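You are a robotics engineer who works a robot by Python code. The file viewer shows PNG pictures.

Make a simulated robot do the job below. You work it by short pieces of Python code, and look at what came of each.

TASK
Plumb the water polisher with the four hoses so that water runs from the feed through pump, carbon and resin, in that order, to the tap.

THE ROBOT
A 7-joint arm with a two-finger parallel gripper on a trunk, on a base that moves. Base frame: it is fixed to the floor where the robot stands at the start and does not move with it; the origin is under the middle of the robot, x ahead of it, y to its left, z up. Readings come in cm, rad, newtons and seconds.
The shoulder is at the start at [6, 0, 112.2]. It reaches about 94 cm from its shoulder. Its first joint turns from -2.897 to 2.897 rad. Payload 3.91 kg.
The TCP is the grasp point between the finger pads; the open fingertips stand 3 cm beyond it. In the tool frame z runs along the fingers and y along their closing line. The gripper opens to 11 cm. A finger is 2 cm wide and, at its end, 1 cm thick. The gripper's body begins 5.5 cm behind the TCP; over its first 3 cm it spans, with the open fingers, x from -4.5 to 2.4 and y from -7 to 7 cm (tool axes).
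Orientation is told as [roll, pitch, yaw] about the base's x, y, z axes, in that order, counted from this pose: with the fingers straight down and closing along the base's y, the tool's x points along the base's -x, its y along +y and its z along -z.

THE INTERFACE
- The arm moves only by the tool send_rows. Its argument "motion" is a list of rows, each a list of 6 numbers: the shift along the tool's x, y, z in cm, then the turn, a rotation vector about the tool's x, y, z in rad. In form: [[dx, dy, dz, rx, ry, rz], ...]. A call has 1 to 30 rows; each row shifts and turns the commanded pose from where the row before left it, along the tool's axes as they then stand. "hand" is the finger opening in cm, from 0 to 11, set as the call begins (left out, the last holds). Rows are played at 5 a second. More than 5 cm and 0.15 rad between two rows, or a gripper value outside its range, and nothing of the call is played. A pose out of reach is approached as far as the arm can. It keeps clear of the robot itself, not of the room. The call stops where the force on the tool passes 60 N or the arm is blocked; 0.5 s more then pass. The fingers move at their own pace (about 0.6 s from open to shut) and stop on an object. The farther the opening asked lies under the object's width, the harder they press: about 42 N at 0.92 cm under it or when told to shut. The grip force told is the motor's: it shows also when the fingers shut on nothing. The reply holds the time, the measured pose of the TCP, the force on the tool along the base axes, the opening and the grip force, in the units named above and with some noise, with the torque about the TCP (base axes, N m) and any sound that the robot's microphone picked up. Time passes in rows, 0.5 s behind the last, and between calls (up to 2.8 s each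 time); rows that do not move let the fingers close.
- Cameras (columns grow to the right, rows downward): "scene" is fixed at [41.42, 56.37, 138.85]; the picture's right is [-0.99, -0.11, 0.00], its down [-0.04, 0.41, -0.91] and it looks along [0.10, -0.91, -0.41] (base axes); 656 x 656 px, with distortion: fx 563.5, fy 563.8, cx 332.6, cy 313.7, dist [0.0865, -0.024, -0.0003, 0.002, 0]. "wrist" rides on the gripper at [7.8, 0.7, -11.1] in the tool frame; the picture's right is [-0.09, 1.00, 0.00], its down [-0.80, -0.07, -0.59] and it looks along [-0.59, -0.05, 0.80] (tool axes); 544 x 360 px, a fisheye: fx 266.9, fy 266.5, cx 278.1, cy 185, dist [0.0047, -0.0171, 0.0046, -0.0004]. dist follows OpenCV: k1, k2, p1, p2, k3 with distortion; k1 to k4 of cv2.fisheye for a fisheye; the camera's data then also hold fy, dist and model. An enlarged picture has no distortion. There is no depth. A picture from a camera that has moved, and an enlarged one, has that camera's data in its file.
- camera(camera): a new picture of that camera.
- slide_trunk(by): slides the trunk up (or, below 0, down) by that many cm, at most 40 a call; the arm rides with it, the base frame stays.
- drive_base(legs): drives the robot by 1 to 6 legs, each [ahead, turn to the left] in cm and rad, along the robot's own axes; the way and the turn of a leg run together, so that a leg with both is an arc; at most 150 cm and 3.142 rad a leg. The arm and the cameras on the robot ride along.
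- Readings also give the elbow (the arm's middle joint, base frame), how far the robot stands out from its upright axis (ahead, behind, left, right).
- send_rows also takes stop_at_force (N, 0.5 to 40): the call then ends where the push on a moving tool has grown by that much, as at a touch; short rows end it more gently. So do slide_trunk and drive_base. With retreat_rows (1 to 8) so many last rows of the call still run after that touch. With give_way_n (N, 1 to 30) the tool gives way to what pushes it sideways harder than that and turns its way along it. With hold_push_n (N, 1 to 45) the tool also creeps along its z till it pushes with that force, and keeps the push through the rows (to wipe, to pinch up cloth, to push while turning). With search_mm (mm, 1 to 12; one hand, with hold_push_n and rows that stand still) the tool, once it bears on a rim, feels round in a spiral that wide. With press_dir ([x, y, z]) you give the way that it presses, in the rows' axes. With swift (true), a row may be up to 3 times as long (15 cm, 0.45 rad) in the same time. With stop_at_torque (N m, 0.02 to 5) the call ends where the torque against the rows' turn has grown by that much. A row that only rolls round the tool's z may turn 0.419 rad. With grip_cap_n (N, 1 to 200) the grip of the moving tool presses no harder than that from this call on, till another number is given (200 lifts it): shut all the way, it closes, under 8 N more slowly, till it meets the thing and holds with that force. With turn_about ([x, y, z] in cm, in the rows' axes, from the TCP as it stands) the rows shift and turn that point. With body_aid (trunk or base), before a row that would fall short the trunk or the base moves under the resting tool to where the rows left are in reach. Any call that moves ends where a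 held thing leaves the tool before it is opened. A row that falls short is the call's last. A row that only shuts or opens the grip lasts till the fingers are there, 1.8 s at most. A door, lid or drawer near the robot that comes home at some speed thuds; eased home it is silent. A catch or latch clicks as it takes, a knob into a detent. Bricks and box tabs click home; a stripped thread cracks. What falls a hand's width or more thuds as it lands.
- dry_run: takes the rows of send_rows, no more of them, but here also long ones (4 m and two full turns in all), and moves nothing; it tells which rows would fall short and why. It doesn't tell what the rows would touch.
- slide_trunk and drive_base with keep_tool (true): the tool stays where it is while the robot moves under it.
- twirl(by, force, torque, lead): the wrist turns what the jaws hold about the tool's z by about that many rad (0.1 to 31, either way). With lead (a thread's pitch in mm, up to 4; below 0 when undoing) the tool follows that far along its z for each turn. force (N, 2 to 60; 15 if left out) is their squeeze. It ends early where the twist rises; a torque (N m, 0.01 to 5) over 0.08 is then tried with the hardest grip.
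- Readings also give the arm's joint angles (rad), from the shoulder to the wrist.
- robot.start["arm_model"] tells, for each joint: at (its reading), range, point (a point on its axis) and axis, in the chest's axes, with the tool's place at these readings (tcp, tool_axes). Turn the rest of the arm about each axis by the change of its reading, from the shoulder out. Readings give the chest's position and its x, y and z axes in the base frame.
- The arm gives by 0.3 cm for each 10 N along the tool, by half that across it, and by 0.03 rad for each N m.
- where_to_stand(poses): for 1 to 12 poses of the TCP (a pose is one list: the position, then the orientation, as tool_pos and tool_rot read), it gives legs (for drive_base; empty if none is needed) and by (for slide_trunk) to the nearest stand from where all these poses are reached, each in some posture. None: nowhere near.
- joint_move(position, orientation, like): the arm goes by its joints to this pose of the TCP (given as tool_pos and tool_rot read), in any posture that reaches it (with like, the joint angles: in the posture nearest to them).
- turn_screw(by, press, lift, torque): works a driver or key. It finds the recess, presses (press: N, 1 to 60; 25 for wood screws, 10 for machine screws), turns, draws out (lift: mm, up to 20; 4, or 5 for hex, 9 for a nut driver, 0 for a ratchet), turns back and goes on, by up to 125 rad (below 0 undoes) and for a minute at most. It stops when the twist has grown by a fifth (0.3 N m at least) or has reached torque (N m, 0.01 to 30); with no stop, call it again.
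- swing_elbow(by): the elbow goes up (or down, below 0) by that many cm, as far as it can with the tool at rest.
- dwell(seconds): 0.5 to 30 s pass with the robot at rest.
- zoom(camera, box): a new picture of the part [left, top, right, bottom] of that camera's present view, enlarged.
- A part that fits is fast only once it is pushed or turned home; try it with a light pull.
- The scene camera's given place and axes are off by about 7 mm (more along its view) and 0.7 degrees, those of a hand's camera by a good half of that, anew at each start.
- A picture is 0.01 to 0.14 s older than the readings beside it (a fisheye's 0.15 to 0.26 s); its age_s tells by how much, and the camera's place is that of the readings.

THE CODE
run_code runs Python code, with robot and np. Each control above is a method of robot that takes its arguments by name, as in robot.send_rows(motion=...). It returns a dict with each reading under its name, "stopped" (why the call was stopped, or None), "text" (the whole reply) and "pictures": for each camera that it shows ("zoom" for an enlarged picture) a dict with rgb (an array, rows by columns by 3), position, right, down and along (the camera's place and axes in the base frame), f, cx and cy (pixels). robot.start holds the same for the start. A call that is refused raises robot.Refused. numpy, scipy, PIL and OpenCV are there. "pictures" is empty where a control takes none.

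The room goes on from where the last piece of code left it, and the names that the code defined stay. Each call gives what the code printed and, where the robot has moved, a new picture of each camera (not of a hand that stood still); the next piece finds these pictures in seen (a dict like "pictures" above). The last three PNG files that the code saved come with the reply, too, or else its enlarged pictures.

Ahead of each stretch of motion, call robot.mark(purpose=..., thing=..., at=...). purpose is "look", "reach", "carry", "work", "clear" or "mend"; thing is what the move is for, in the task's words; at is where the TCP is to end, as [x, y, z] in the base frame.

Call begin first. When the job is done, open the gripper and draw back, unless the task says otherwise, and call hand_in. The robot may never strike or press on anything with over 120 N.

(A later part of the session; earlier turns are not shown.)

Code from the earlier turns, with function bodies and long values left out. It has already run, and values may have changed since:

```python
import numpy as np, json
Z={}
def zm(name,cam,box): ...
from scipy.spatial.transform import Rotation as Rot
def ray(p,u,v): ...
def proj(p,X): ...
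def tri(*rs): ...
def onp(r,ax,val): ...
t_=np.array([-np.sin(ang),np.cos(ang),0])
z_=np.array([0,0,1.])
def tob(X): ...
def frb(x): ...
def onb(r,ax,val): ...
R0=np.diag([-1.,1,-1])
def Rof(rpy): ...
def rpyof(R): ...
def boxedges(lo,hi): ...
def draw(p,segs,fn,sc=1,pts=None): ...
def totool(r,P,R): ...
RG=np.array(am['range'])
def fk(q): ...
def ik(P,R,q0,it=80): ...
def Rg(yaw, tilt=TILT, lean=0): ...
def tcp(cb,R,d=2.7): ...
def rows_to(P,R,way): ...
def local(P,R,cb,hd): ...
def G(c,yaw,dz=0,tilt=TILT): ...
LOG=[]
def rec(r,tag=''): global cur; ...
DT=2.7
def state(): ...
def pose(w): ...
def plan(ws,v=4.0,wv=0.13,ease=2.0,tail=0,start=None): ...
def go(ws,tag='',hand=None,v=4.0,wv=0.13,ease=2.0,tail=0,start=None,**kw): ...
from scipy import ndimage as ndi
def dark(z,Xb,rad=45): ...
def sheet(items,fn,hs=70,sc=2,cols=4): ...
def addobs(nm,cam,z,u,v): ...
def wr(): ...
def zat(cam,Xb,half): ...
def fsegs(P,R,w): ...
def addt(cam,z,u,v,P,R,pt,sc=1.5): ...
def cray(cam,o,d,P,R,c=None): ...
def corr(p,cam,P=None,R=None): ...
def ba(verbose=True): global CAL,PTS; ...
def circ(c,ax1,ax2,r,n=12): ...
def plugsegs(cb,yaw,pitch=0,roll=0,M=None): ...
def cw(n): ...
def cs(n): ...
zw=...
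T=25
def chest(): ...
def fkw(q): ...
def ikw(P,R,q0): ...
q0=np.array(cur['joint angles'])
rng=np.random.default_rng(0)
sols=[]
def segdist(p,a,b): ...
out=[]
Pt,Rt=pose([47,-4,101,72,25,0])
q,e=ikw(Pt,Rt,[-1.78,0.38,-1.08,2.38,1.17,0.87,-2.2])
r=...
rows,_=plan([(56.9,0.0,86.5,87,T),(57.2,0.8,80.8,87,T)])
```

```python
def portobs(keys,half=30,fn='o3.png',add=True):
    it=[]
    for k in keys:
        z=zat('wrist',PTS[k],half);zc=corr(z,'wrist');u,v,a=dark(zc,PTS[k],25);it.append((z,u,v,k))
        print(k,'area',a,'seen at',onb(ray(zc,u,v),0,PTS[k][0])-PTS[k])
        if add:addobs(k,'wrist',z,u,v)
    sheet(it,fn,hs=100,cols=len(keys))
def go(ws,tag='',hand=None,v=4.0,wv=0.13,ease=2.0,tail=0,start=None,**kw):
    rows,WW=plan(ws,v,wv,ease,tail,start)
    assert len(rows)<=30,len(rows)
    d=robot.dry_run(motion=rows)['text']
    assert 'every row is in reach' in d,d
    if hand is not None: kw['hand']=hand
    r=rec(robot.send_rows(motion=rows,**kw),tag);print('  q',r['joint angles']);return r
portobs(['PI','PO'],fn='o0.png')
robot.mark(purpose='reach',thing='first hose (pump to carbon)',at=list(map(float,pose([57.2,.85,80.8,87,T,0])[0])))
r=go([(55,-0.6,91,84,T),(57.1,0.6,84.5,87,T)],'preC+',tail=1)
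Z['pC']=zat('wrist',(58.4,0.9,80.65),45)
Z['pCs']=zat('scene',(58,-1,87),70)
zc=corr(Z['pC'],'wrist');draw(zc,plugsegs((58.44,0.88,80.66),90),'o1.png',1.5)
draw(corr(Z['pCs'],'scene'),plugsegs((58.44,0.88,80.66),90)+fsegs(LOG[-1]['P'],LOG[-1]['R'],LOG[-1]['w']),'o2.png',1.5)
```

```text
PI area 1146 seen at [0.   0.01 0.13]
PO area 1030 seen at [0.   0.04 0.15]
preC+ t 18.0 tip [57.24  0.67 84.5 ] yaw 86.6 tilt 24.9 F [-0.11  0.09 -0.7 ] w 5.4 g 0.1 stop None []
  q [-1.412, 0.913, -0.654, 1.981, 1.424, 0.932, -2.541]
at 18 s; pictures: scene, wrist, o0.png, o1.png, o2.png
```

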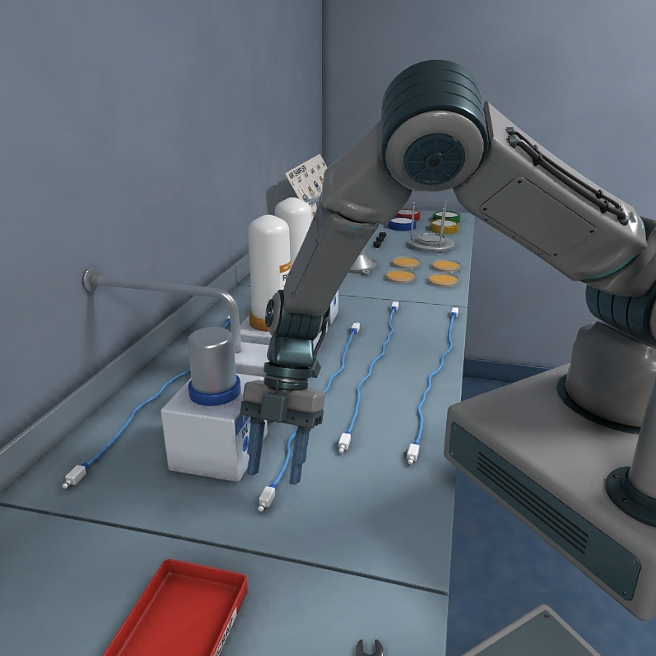

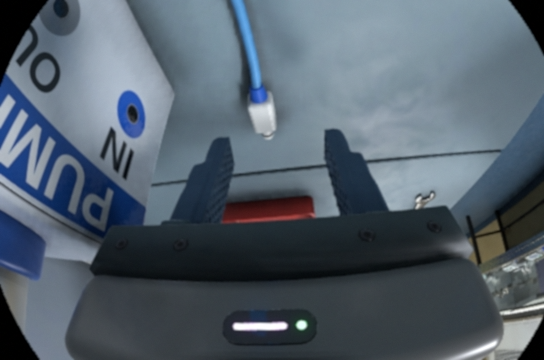

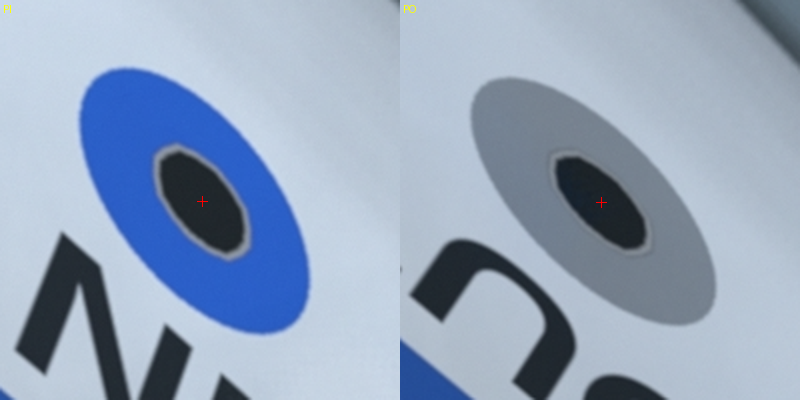

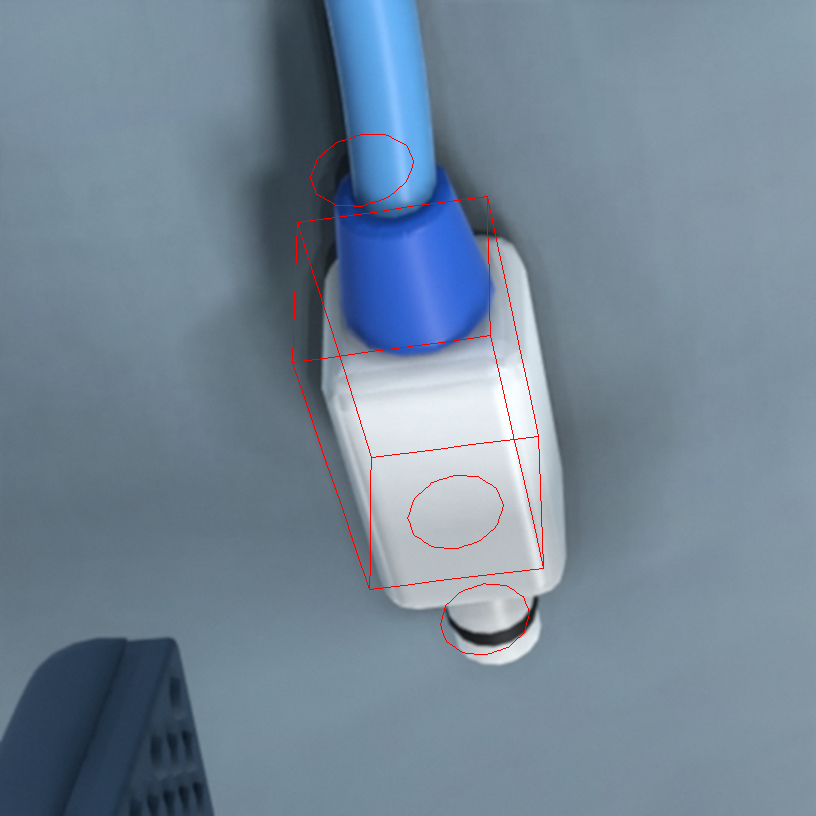

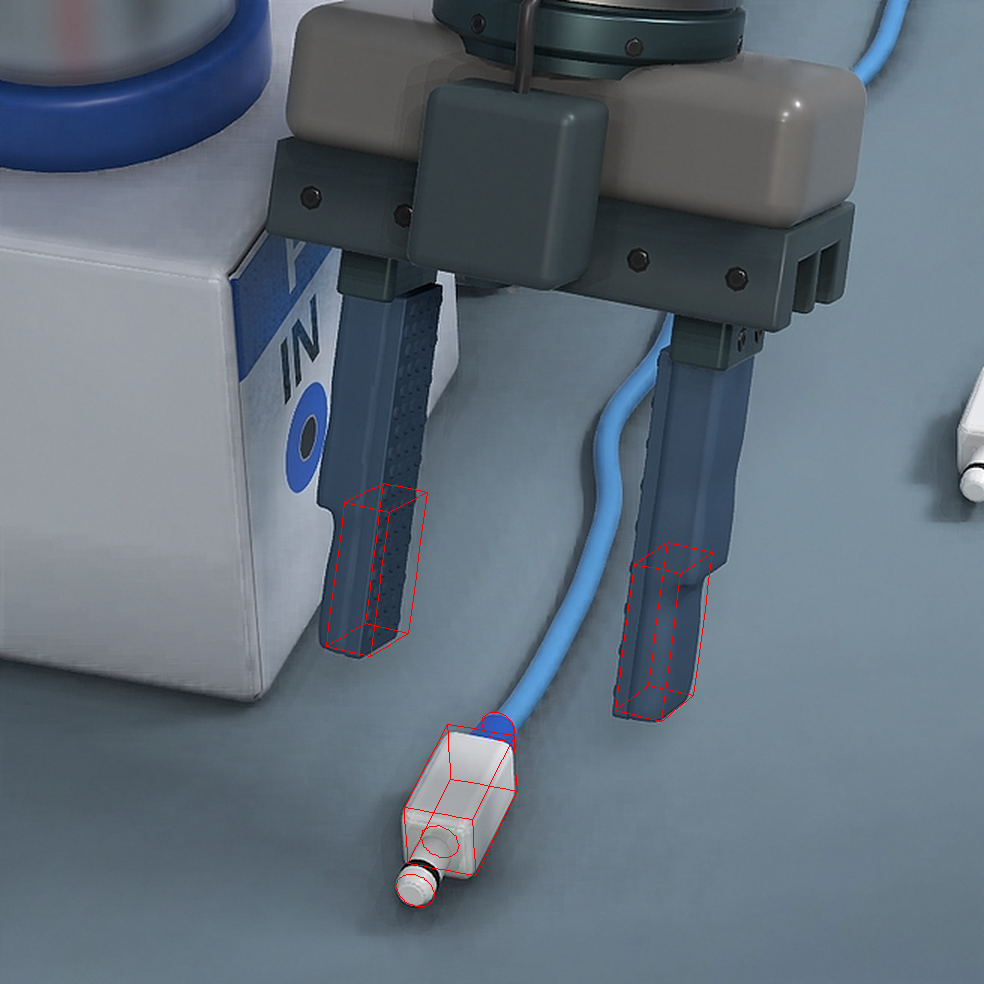

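```python
def dark(z,Xb,rad=45):
    g=ndi.gaussian_filter(z['rgb'].astype(float).max(2),1.5);u,v=proj(z,frb(Xb))[0]
    yy,xx=np.mgrid[:g.shape[0],:g.shape[1]];m=(xx-u)**2+(yy-v)**2<rad**2
    gs=ndi.gaussian_filter(g,3);i=np.argmin(np.where(m,gs,999));y0,x0=np.unravel_index(i,g.shape)
    lab,_=ndi.label(g<g[y0,x0]+28);mm=ndi.binary_fill_holes(lab==lab[y0,x0])
    return xx[mm].mean(),yy[mm].mean(),mm.sum()
portobs(['PI'],half=40,fn='o0.png')
P,R=LOG[-1]['P'],LOG[-1]['R']
# finger tip features seen by the scene camera (front face, tip edge)
addt('scene',Z['pCs'],612,714,P,R,(-1,2.7,3));addt('scene',Z['pCs'],362,659,P,R,(-1,-2.7,3));addt('scene',Z['pCs'],401,631,P,R,(1,-2.7,3))
addt('wrist',Z['pC'],177,637,P,R,(1,-2.7,3))
sol=ba()
zc=corr(Z['pC'],'wrist');zs=corr(Z['pCs'],'scene')
X,e=tri(ray(zc,492/1.5,628/1.5),ray(zs,414/1.5,888/1.5));print('tip',tob(X),e)
X,e=tri(ray(zc,392/1.5,194/1.5),ray(zs,496/1.5,728/1.5));print('col',tob(X),e)
```

```text
PI area 3844 seen at [ 0.    0.29 -0.14]
cost 9.246224855563264 n 155 scene [0.05 0.39 0.66] [0.06 0.21 0.06] wrist [-0.35 -0.23  0.2 ] [-0.35 -0.04 -0.25]
CI [ 63.87 -46.55  84.96]
CO [ 63.87 -52.89  84.96]
FO [ 63.8  -21.32  84.96]
PI [63.72 -4.6  84.96]
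PO [ 63.77 -10.99  84.96]
RI [ 63.83 -31.61  84.96]
RO [ 63.85 -37.98  84.96]
TI [ 63.9  -63.08  84.96]
tip [58.34  3.64 80.78] [0.0, 0.0]
col [58.27 -1.26 80.79] [0.04, 0.04]
at 18 s; pictures: o0.png
```

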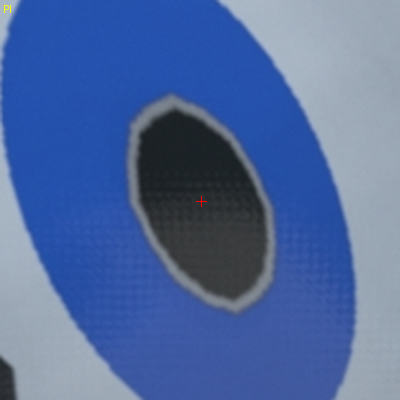

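```python
H=80.0
r=go([(57.1,0.8,80.85,87,T)],'downC+',v=1.5,stop_at_force=6)
if not r['stopped']:
    r=rec(robot.send_rows(motion=[[0]*6],hand=0),'shut')
Z['gs']=zat('scene',(57.1,0.8,82),55)
Z['gw']=zat('wrist',(57.1,0.8,81),45)
P,R=LOG[-1]['P'],LOG[-1]['R'];w0=state()[0]
sg=plugsegs((w0[0],0.92,80.76),w0[3])
draw(corr(Z['gw'],'wrist'),sg,'o1.png',1.5);draw(corr(Z['gs'],'scene'),sg+fsegs(P,R,LOG[-1]['w']),'o2.png',1.5)
```

```text
downC+ t 20.0 tip [57.    0.46 80.81] yaw 87.1 tilt 24.8 F [-0.31  0.06  0.1 ] w 5.4 g 0.0 stop None []
  q [-1.375, 0.983, -0.597, 1.962, 1.487, 0.902, -2.611]
shut t 20.8 tip [56.95  0.47 80.79] yaw 87.1 tilt 24.8 F [-0.1  -0.01  0.8 ] w 1.48 g 41.7 stop None []
at 21 s; pictures: scene, wrist, o1.png, o2.png
```

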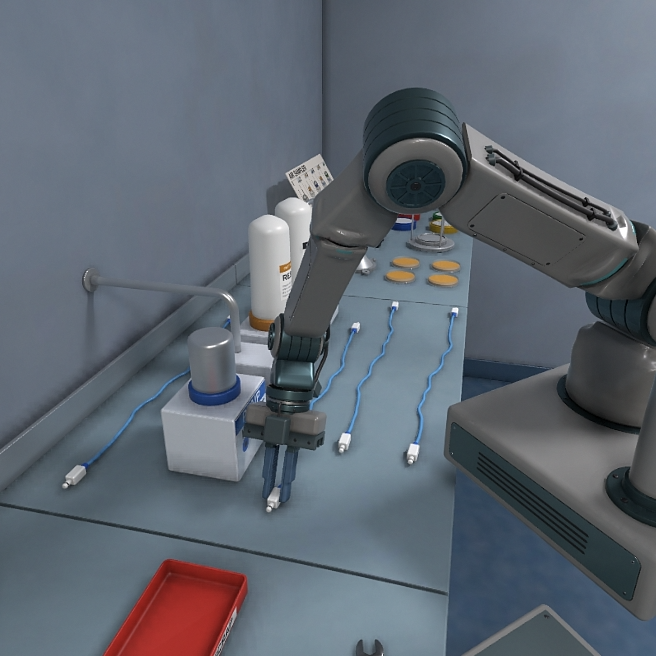

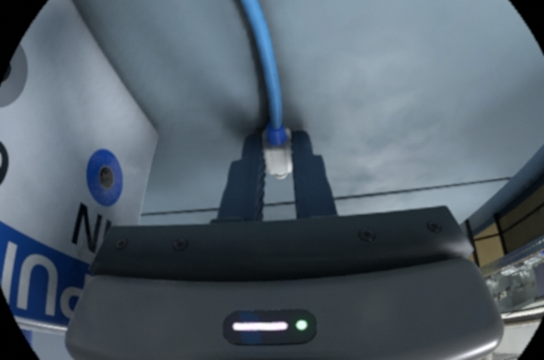

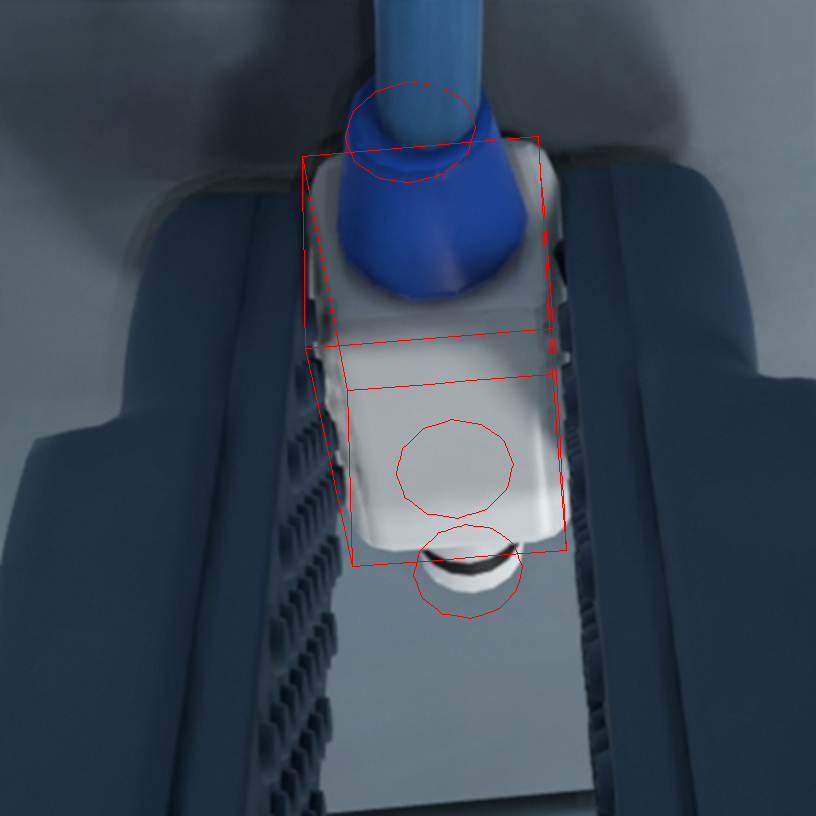

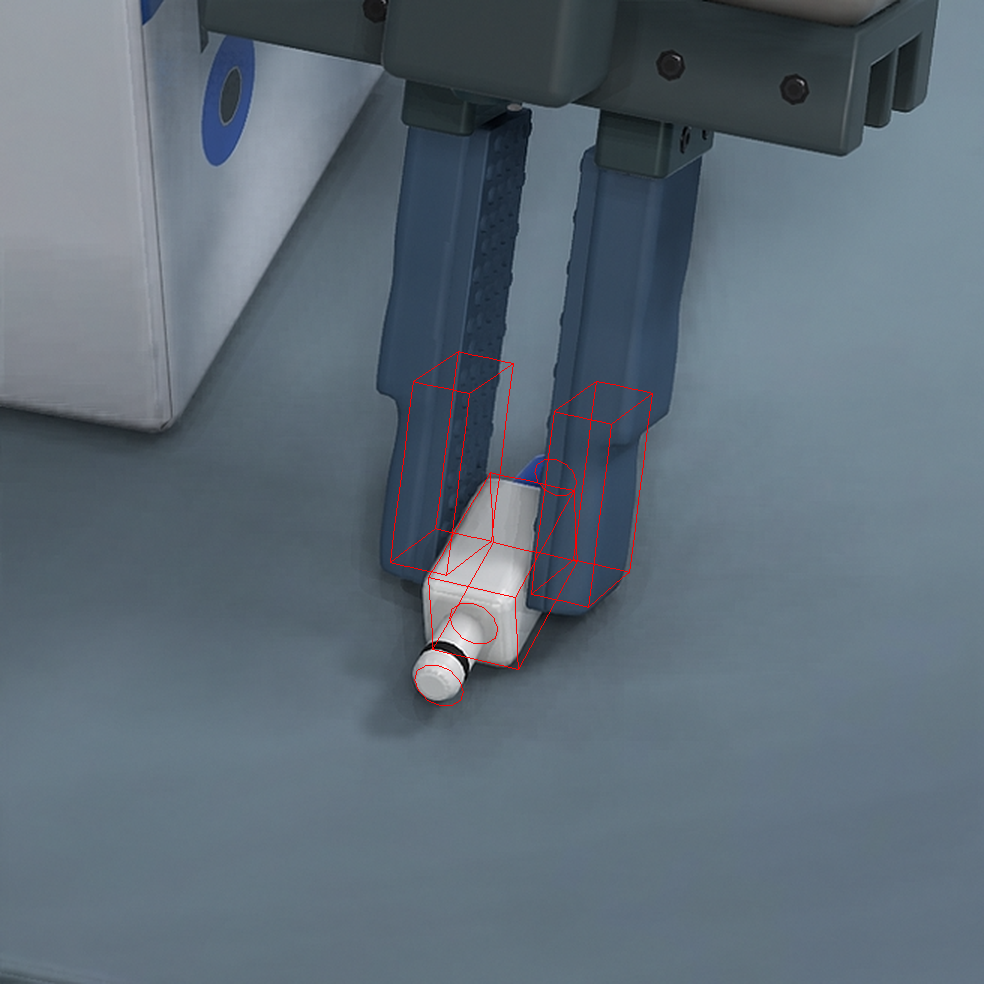

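```python
robot.mark(purpose='carry',thing='first hose to the pump OUT port',at=list(map(float,pose([62.2,-11,85.03,0,T,0])[0])))
r=go([(56.0,-0.6,84.5,80,T),(55.3,-7,86.3,30,T),(59.2,-11.0,85.05,0.2,T)],'prePO',tail=1)
def look(k,half=45):
    w0,P,R=state()
    Z['iw']=zat('wrist',w0[:3]+[1.2,0,0.2],half);Z['is']=zat('scene',w0[:3]+[2,0,0.5],55)
    return corr(Z['iw'],'wrist'),corr(Z['is'],'scene')
def portsegs(k):
    c=frb(PTS[k]);return [(a,b,(255,255,0)) for a,b in circ(c,t_,z_,0.45)+circ(c,t_,z_,1.2,24)]
def held(fwd,up,pitch=0,side=0):
    w0,P,R=state();M=R@R0.T@Rot.from_euler('y',np.radians(T)).as_matrix()
    c=tob(P+R[:,2]*DT+M@np.array([fwd,side,up]));M2=M@Rot.from_euler('y',-np.radians(pitch)).as_matrix()
    return c,M2
def show(k,fwd,up,pitch=0,side=0,new=True):
    global zw,zs
    if new: zw,zs=look(k)
    c,M=held(fwd,up,pitch,side);sg=plugsegs(c,0,M=M)+portsegs(k)
    draw(zw,sg,'o1.png',1.5);draw(zs,sg,'o2.png',1.5)
    print('nipple tip',c+tob(M[:,0])*2.75,'axis',tob(M[:,0]),'port',PTS[k])
show('PO',0.28,-0.03)
```

```text
prePO t 24.0 tip [ 59.24 -10.91  84.98] yaw 0.5 tilt 24.9 F [-0.64  0.22 -0.5 ] w 1.48 g 42.1 stop None []
  q [-1.422, 0.813, -0.644, 2.227, 2.166, 0.419, -1.876]
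nipple tip [ 62.27 -10.89  84.95] axis [ 1.    0.01 -0.  ] port [ 63.77 -10.99  84.96]
at 24 s; pictures: scene, wrist, o1.png, o2.png
```

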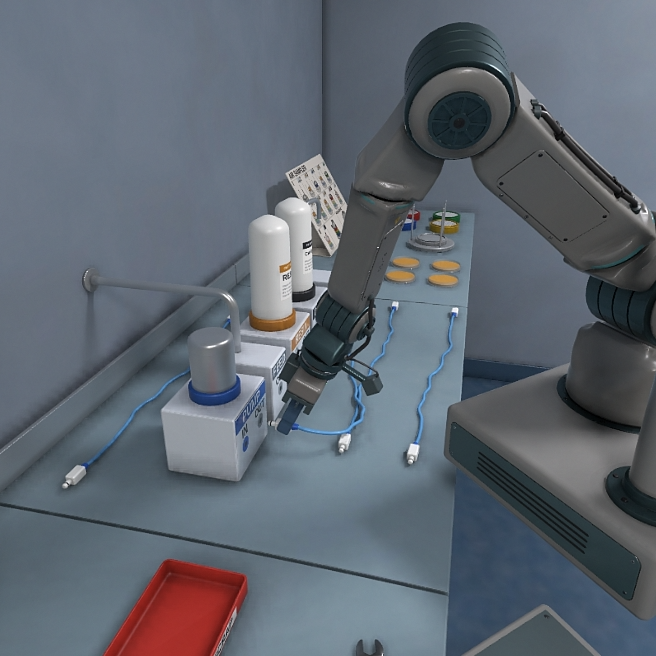

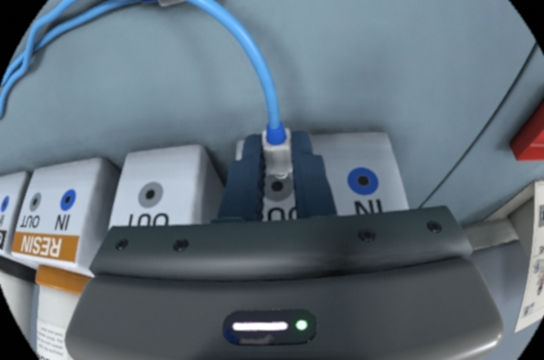

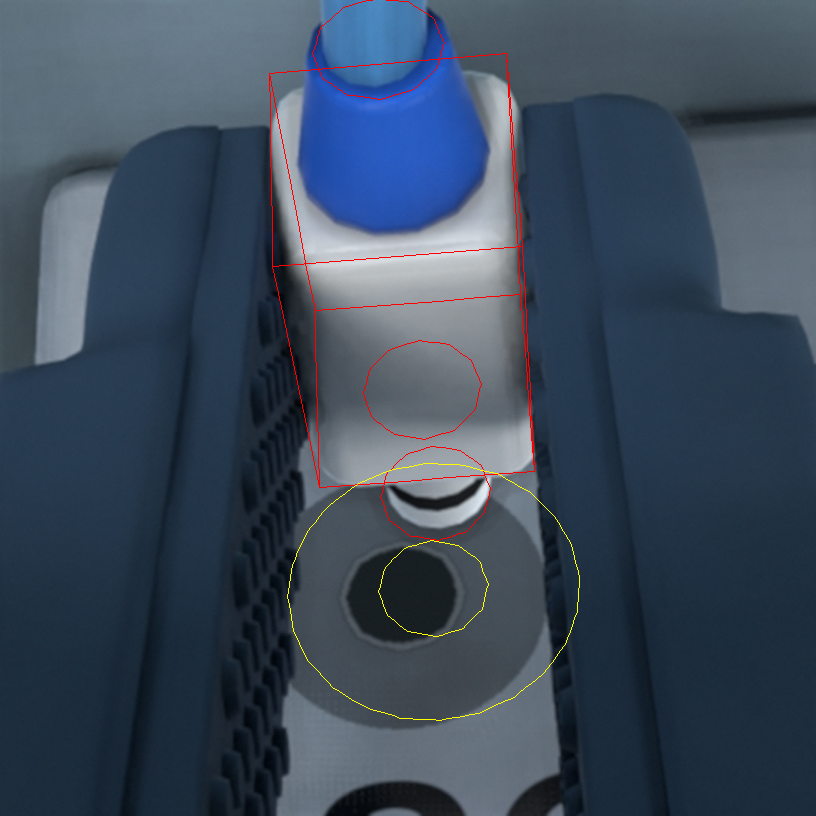

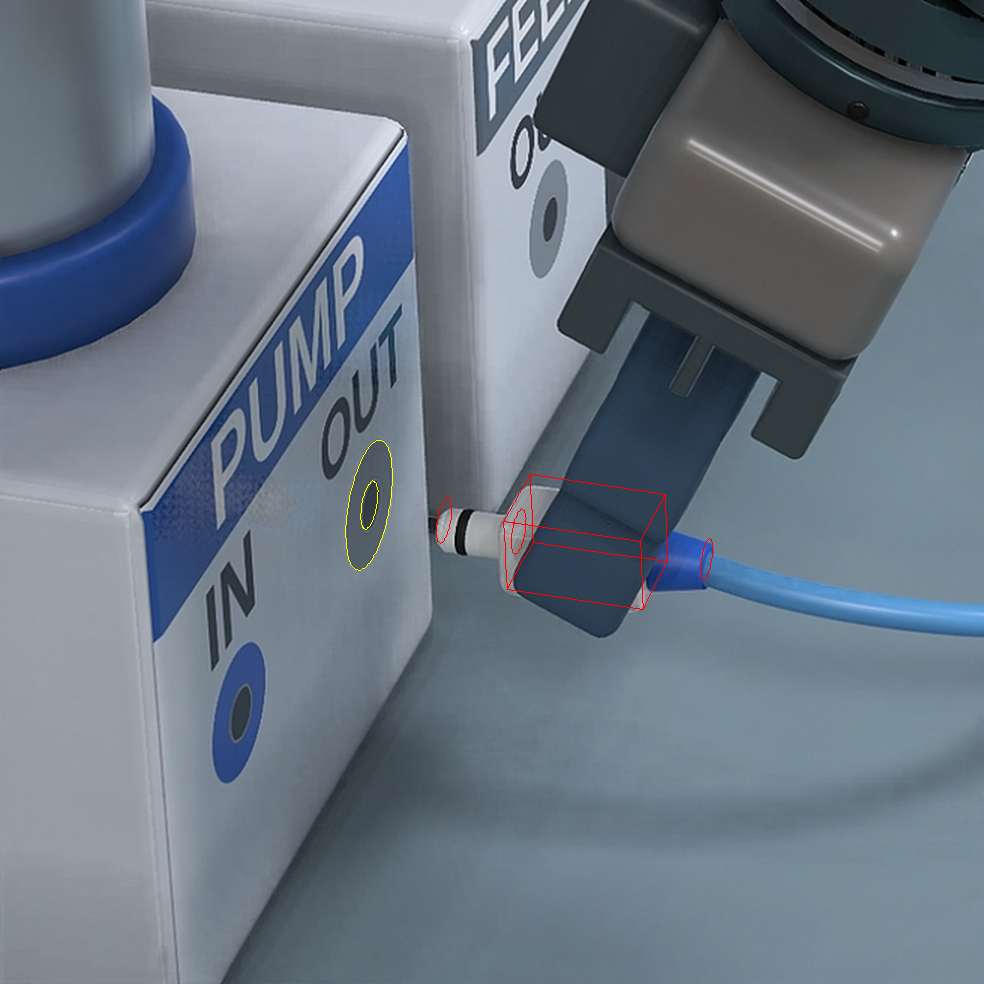

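```python
def rel(k,wring,sring,wport=None,sc=1.5):
    f=lambda p:((p[0]+.5)/sc-.5,(p[1]+.5)/sc-.5)
    if wport is None: u,v,a=dark(zw,PTS[k],50)
    else: u,v=f(wport)
    rw=ray(zw,u,v);so=zs['position'];sd=frb(PTS[k])-so;sd/=np.linalg.norm(sd)
    Xp,e=tri(rw,(so,sd));Xp=tob(Xp)
    o,d=ray(zw,*f(wring));Xr,e2=tri((o-0.43*z_,d),ray(zs,*f(sring)));Xr=tob(Xr)
    print('port px',u*sc,v*sc,'port',Xp,e,'ring',Xr,e2,'port-ring',Xp-Xr,'ring-ref',Xr-state()[0][:3])
    return Xp,Xr
Xp,Xr=rel('PO',(438,503),(463,532))
print(onb(ray(zw,*dark(zw,PTS['PO'],50)[:2]),0,63.77))
```

```text
port px 401.4798761609907 594.9739656628202 port [ 63.89 -11.23  84.87] [0.08, 0.08] ring [ 61.91 -10.85  84.81] [0.02, 0.02] port-ring [ 1.98 -0.37  0.06] ring-ref [ 2.66  0.06 -0.17]
[ 63.77 -11.25  85.01]
at 24 s; pictures: none, as the robot has not moved
```

```python
def steps(ds,tag='',tail=0,**kw):
    R=Rof(cur['tool_rot']);rows=[list(map(float,R.T@frb(d)))+[0.,0.,0.] for d in ds]+[[0.]*6]*tail
    r=rec(robot.send_rows(motion=rows,**kw),tag);print('  M',tob(r['moment']));return r
robot.mark(purpose='work',thing='first hose into the pump OUT port',at=list(map(float,pose([62.2,-11.3,85.03,0,T,0])[0])))
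r=steps([(0.6,-0.25,0.05),(0.55,-0.12,0.03)],'mouth',tail=1,stop_at_force=5)
show('PO',0.28,-0.05)
```

```text
mouth t 24.9 tip [ 60.27 -11.25  84.98] yaw 0.5 tilt 24.9 F [0.26 0.34 0.7 ] w 1.48 g 41.5 stop None []
  M [ 0.01 -0.01 -0.02]
nipple tip [ 63.3  -11.22  84.93] axis [ 1.    0.01 -0.  ] port [ 63.77 -10.99  84.96]
at 25 s; pictures: scene, wrist, o1.png, o2.png
```

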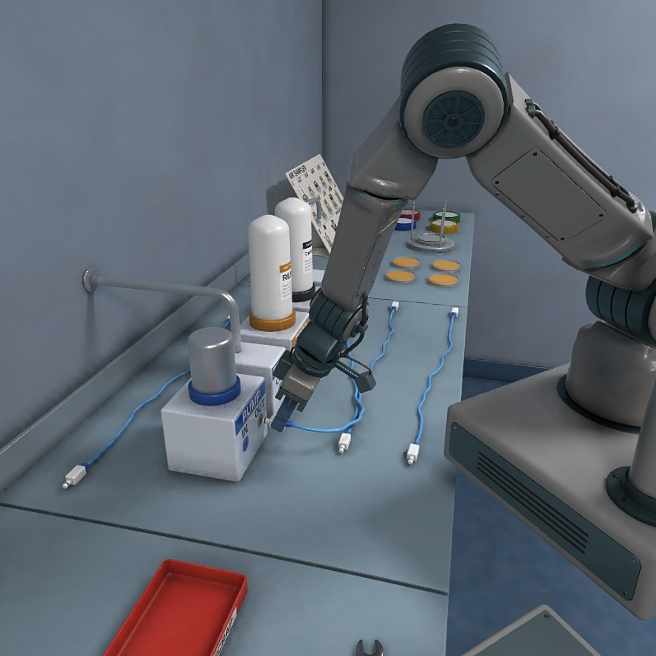

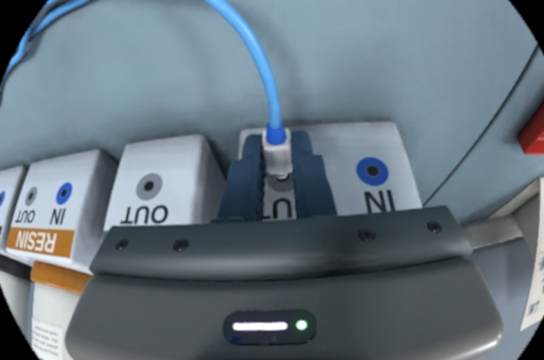

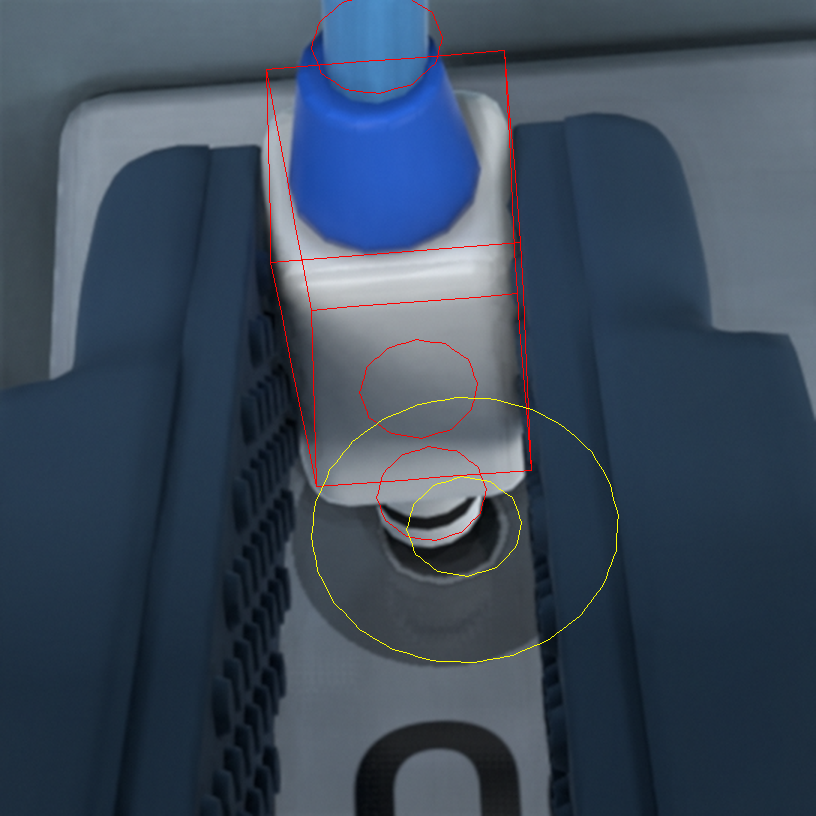

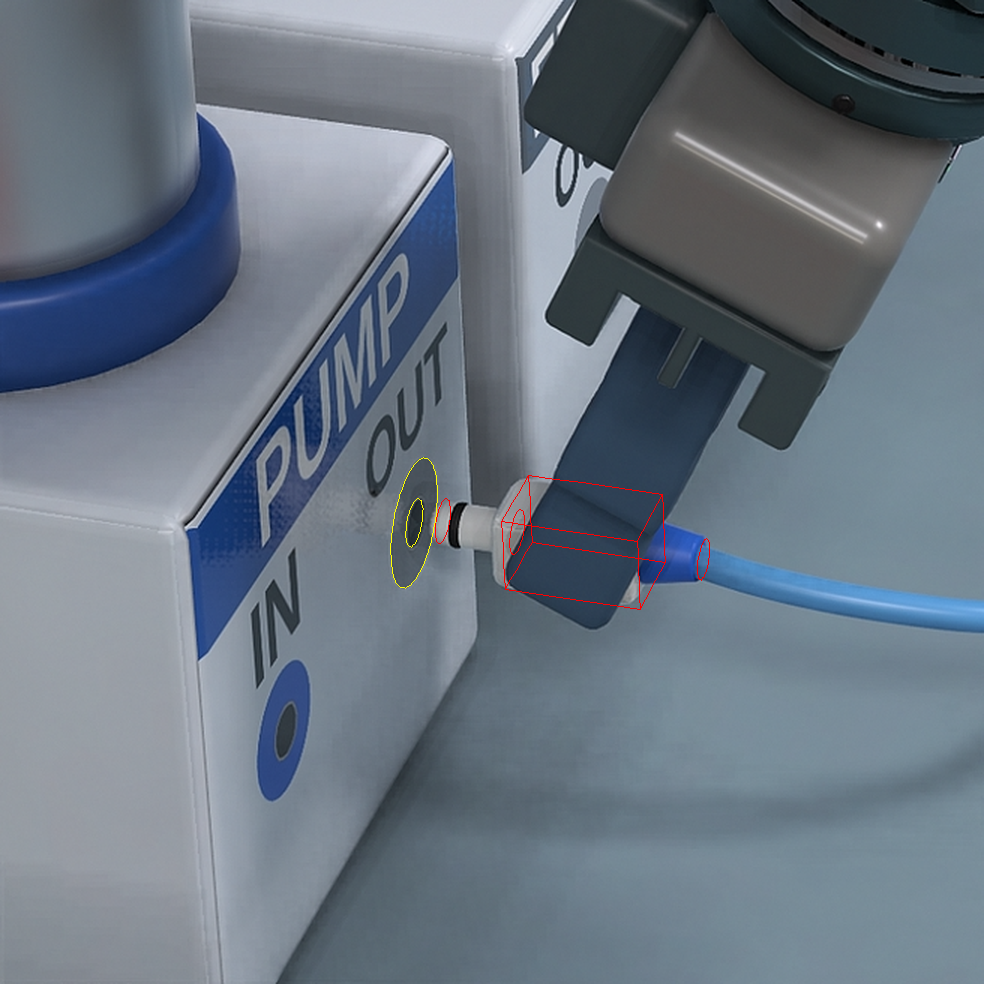

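```python
r=steps([(0.3,0.03,0)]+[(0.3,0,0)]*3+[(0.2,0,0)]*7,'push',stop_at_force=22)
print(r['text'])
c=robot.camera(camera='wrist');print([k for k in c])
show('PO',0.28,-0.05)
```

```text
push t 27.5 tip [ 62.   -11.03  85.01] yaw 0.1 tilt 24.0 F [-18.08   0.84  -2.2 ] w 1.48 g 42.4 stop None []
  M [0.05 0.39 0.02]
time: 27.5
tool_pos: [58.82, -19.24, 87.48]
tool_rot: [-0.001, -0.419, -0.135]
wrist_force: [-17.8, 3.3, -2.2]
moment: [0.1, 0.38, 0.02]
gripper_width: 1.48
grasp_force: 42.4
joint angles: [-1.321, 0.808, -0.557, 2.122, 1.998, 0.337, -1.742]
elbow: [37.08, -5.51, 135.85]
joints allow a turn about the tool's z of: [5.76, -2.094]
trunk travel left (down, up): [-56.7, 4.3]
robot x, y, heading: [5.12, -10.6, -0.925]
stands out: [43.2, 25.5, 41.4, 25.8]
chest position: [5.15, -10.52, 112.27]
chest axes: [[0.6023, -0.7983, 0.0011], [0.7983, 0.6023, 0.0008], [-0.0014, 0.0004, 1.0]]
heard: snap
['stopped', 'text', 'taken', 'pictures']
nipple tip [ 65.02 -11.02  84.91] axis [ 1.    0.   -0.02] port [ 63.77 -10.99  84.96]
at 28 s; pictures: scene, wrist, o1.png, o2.png
```

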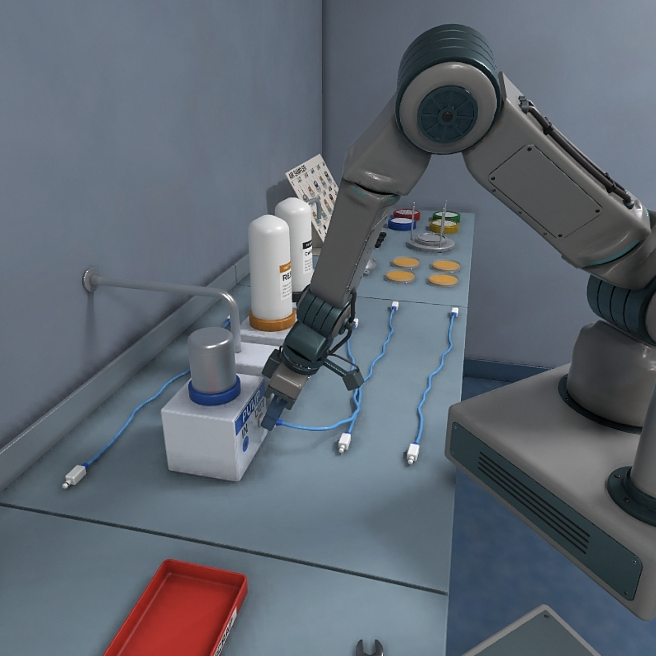

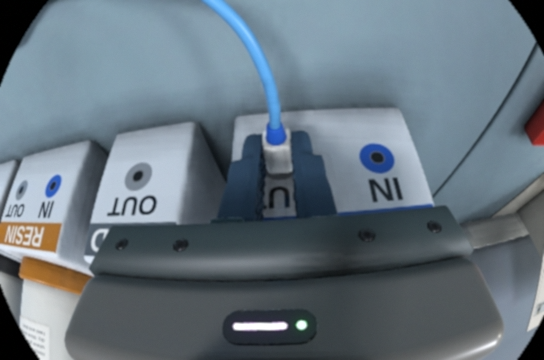

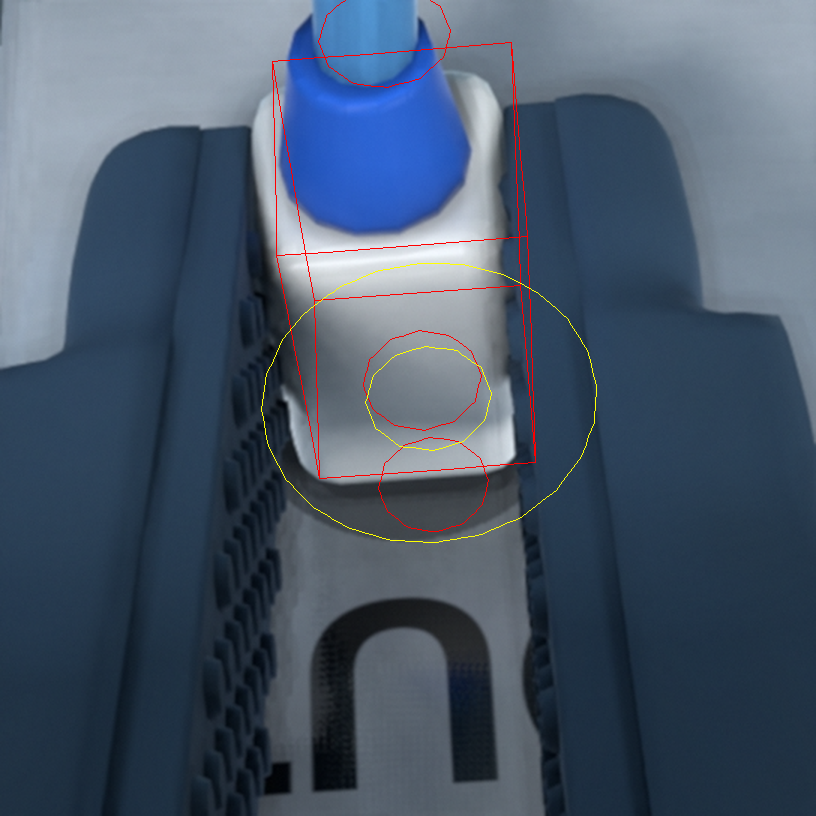

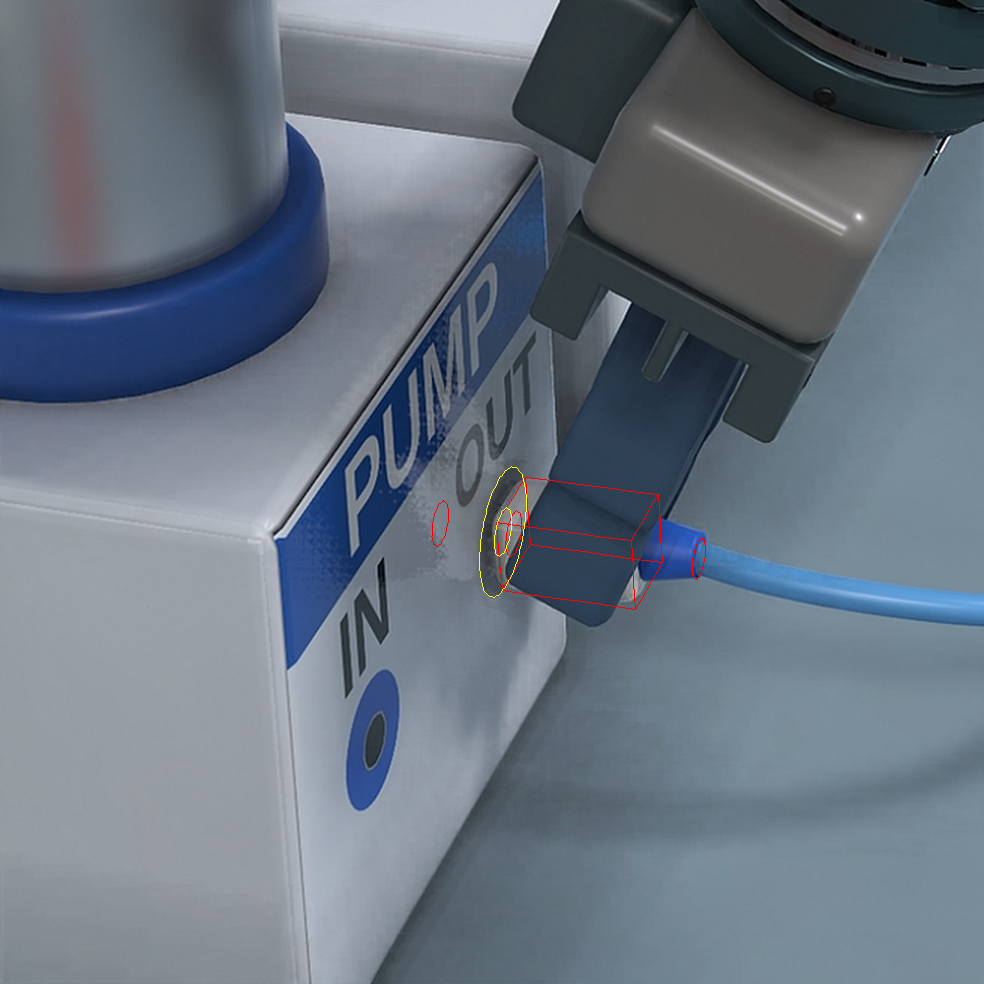

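```python
def rec(r,tag=''):
    global cur
    cur=r;P=np.array(r['tool_pos']);R=Rof(r['tool_rot'])
    LOG.append(dict(tag=tag,P=P,R=R,pics=r.get('pictures',{}),w=r['gripper_width']))
    w=state()[0]
    print(tag,'t',r['time'],'ref',w,'F',tob(r['wrist_force']),'w',r['gripper_width'],'g',r['grasp_force'],'stop',r['stopped'],[l for l in r['text'].split('\n') if any(s_ in l.lower() for s_ in ('heard','short','reach','mean'))])
    return r
r=steps([(-0.5,0,0),(-0.45,0,0),(-0.3,0,0)],'pull',tail=2)
Z['ov']=robot.zoom(camera='scene',box=[240,290,460,510])['pictures']['zoom']
```

```text
pull t 28.6 ref [ 62.06 -11.01  85.15   0.23  25.21   0.17] F [ 5.29  0.43 -2.2 ] w 1.48 g 41.6 stop None ['mean force: [5.54, -0.88, -2.73]']
  M [ 0.01 -0.03  0.  ]
at 29 s; pictures: scene, wrist, 097_zoom.png
```

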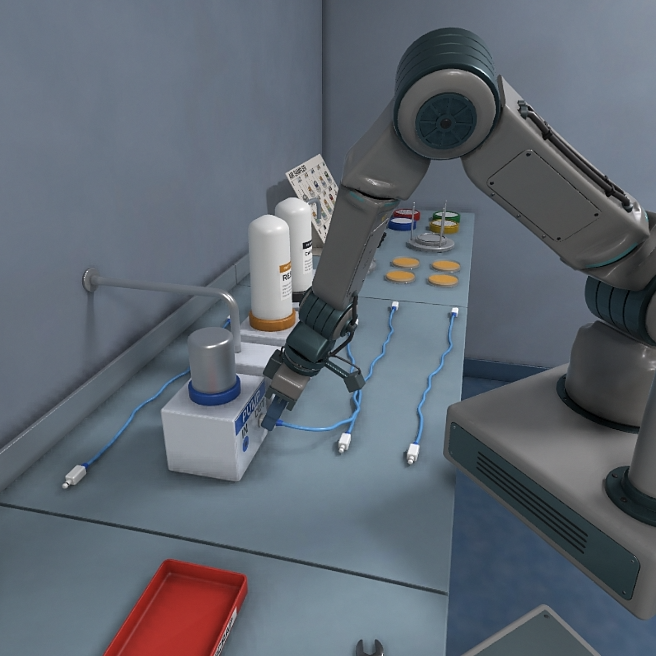

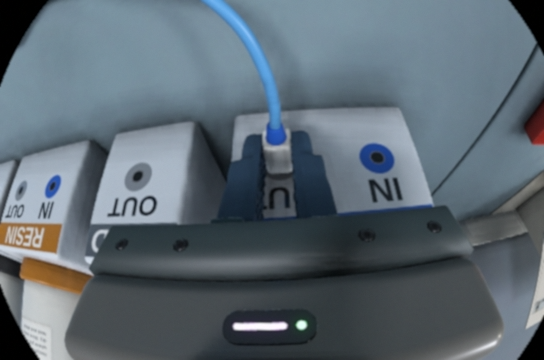

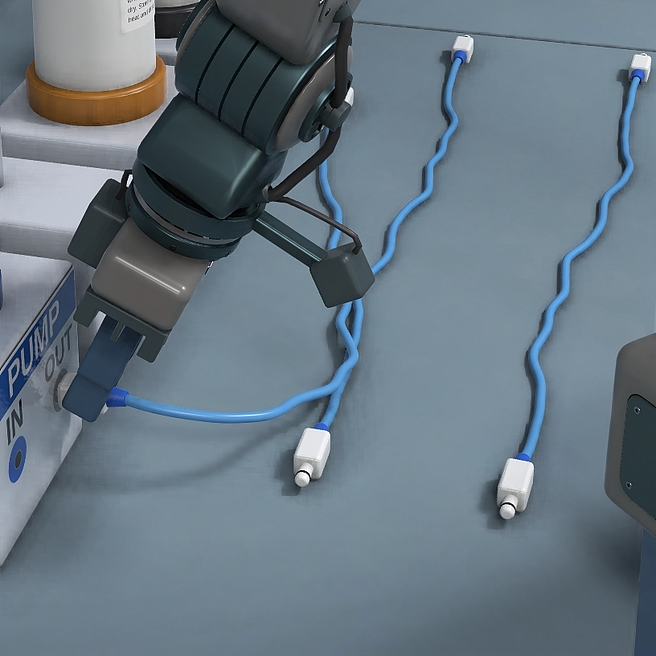

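```python
P,R=LOG[-1]['P'],LOG[-1]['R']
for i in range(4):
    p=robot.camera(camera='wrist')['pictures']['wrist'];print(R.T@(p['position']-P),np.round(R.T@p['along'],4).tolist())
for L_ in LOG:
    if 'wrist' in L_['pics']: p=L_['pics']['wrist'];print(L_['tag'],L_['R'].T@(p['position']-L_['P']))
pw=corr(wr(),'wrist');so=corr(Z['ov'],'scene')
sp=np.array([(135,403),(180,413),(230,419),(270,414),(300,400),(335,385),(353,360),(343,322)],float)
from scipy.interpolate import interp1d
dense=interp1d(np.arange(len(sp)),sp,axis=0)(np.linspace(0,len(sp)-1,200))
for u,v in [(275,110),(268,80),(252,45),(232,18),(212,2)]:
    rw=ray(pw,u,v);c=[tri(rw,ray(so,*q)) for q in dense];i=np.argmin([x[1][0] for x in c]);print(tob(c[i][0]),c[i][1],dense[i])
for z in (81,82,83): print(z,[onb(ray(so,*q),2,z) for q in sp[4:]])
```

```text
[  7.96   0.6  -10.9 ] [-0.592, -0.0543, 0.8041]
[  7.96   0.6  -10.9 ] [-0.592, -0.0543, 0.8041]
[  7.96   0.6  -10.9 ] [-0.592, -0.0543, 0.8041]
[  7.96   0.6  -10.9 ] [-0.592, -0.0543, 0.8041]
way1 [  7.83   0.79 -10.99]
preC+ [  7.63   0.81 -11.16]
flip [  7.67   0.71 -11.11]
preC+ [  7.88   0.73 -11.07]
shut [  7.68   0.85 -10.92]
prePO [  7.74   0.81 -11.06]
mouth [  7.63   0.72 -11.07]
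push [  7.73   0.63 -11.  ]
[ 58.96 -11.15  84.69] [0.0, 0.0] [144.5  405.11]
[ 57.21 -11.32  84.43] [0.0, 0.0] [176.16 412.15]
[ 55.46 -11.82  84.09] [0.01, 0.01] [209.15 416.5 ]
[ 54.2  -12.47  83.73] [0.01, 0.01] [234.42 418.45]
[ 53.35 -13.15  83.58] [0.01, 0.01] [252.71 416.16]
81 [array([ 51.97, -18.84,  81.  ]), array([ 50.29, -20.84,  81.  ]), array([ 49.79, -23.7 ,  81.  ]), array([ 51.27, -27.73,  81.  ])]
82 [array([ 51.65, -17.46,  82.  ]), array([ 50.  , -19.43,  82.  ]), array([ 49.5 , -22.24,  82.  ]), array([ 50.96, -26.2 ,  82.  ])]
83 [array([ 51.33, -16.08,  83.  ]), array([ 49.71, -18.02,  83.  ]), array([ 49.22, -20.78,  83.  ]), array([ 50.66, -24.67,  83.  ])]
at 29 s; pictures: none, as the robot has not moved
```

```python
CMD=np.array([61.72,-11.15,85.07,0.3,25.0,0.0])
def sync(r):
    global CMD
    m=state()[0]
    if r['stopped'] or 'short' in r['text']: CMD=m.copy()
    elif np.linalg.norm(r['wrist_force'])<2:
        d=m-CMD;d[3]=(d[3]+180)%360-180;CMD=CMD+0.3*d
def go(ws,tag='',hand=None,v=4.0,wv=0.13,ease=2.0,tail=0,lead=0,**kw):
    global CMD
    rows,WW=plan(ws,v,wv,ease,tail,CMD);rows=[[0.]*6]*lead+rows
    assert len(rows)<=30,len(rows)
    d=robot.dry_run(motion=rows)['text']
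    assert 'every row is in reach' in d,d
    if hand is not None: kw['hand']=hand
    r=rec(robot.send_rows(motion=rows,**kw),tag);CMD=WW[-1].copy();sync(r);print('  q',r['joint angles'],'cmd',CMD);return r
def steps(ds,tag='',tail=0,**kw):
    global CMD
    R=pose(CMD)[1];rows=[list(map(float,R.T@frb(d)))+[0.,0.,0.] for d in ds]+[[0.]*6]*tail
    r=rec(robot.send_rows(motion=rows,**kw),tag);CMD=CMD+np.r_[np.sum(ds,0),0,0,0];sync(r);print('  M',tob(r['moment']),'cmd',CMD);return r
def mk(p,thing,w): robot.mark(purpose=p,thing=thing,at=list(map(float,pose(list(w)+[T,0][len(w)-4:])[0])))
mk('clear','first hose at the pump OUT port',(60.2,-11.1,88.3,0))
r=go([(60.2,-11.1,88.3,2,T)],'off',hand=3.0,lead=2,v=2.0,ease=1.0)
mk('reach','second hose (carbon to resin)',(50.2,-14.7,80.85,90))
r=go([(54,-8.8,89,48,T),(50.4,-8.8,85,86,T),(50.2,-9.8,81.6,90,T)],'preB+',tail=1)
def plugview(c,yaw,half=45,sh=55):
    global zw,zs
    zw=corr(zat('wrist',c,half),'wrist');zs=corr(zat('scene',c,sh),'scene')
    sg=plugsegs(c,yaw);draw(zw,sg,'o1.png',1.5);draw(zs,sg,'o2.png',1.5)
plugview((50.2,-14.55,80.76),90)
```

```text
off t 31.2 ref [ 60.17 -11.11  88.39   1.83  25.1   -0.  ] F [ 0.04 -0.3  -0.3 ] w 2.96 g 0.1 stop None []
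  q [-1.365, 0.702, -0.606, 2.213, 1.977, 0.346, -1.782] cmd [ 60.19 -11.1   88.33   1.95  25.03  -0.  ]
preB+ t 34.6 ref [50.15 -9.72 81.5  90.07 25.1  -0.23] F [-0.47 -0.27  0.9 ] w 2.96 g 0.1 stop None []
  q [-1.15, 0.904, -0.585, 2.176, 1.44, 0.897, -2.967] cmd [50.19 -9.78 81.57 90.02 25.03 -0.07]
at 35 s; pictures: scene, wrist, o1.png, o2.png
```

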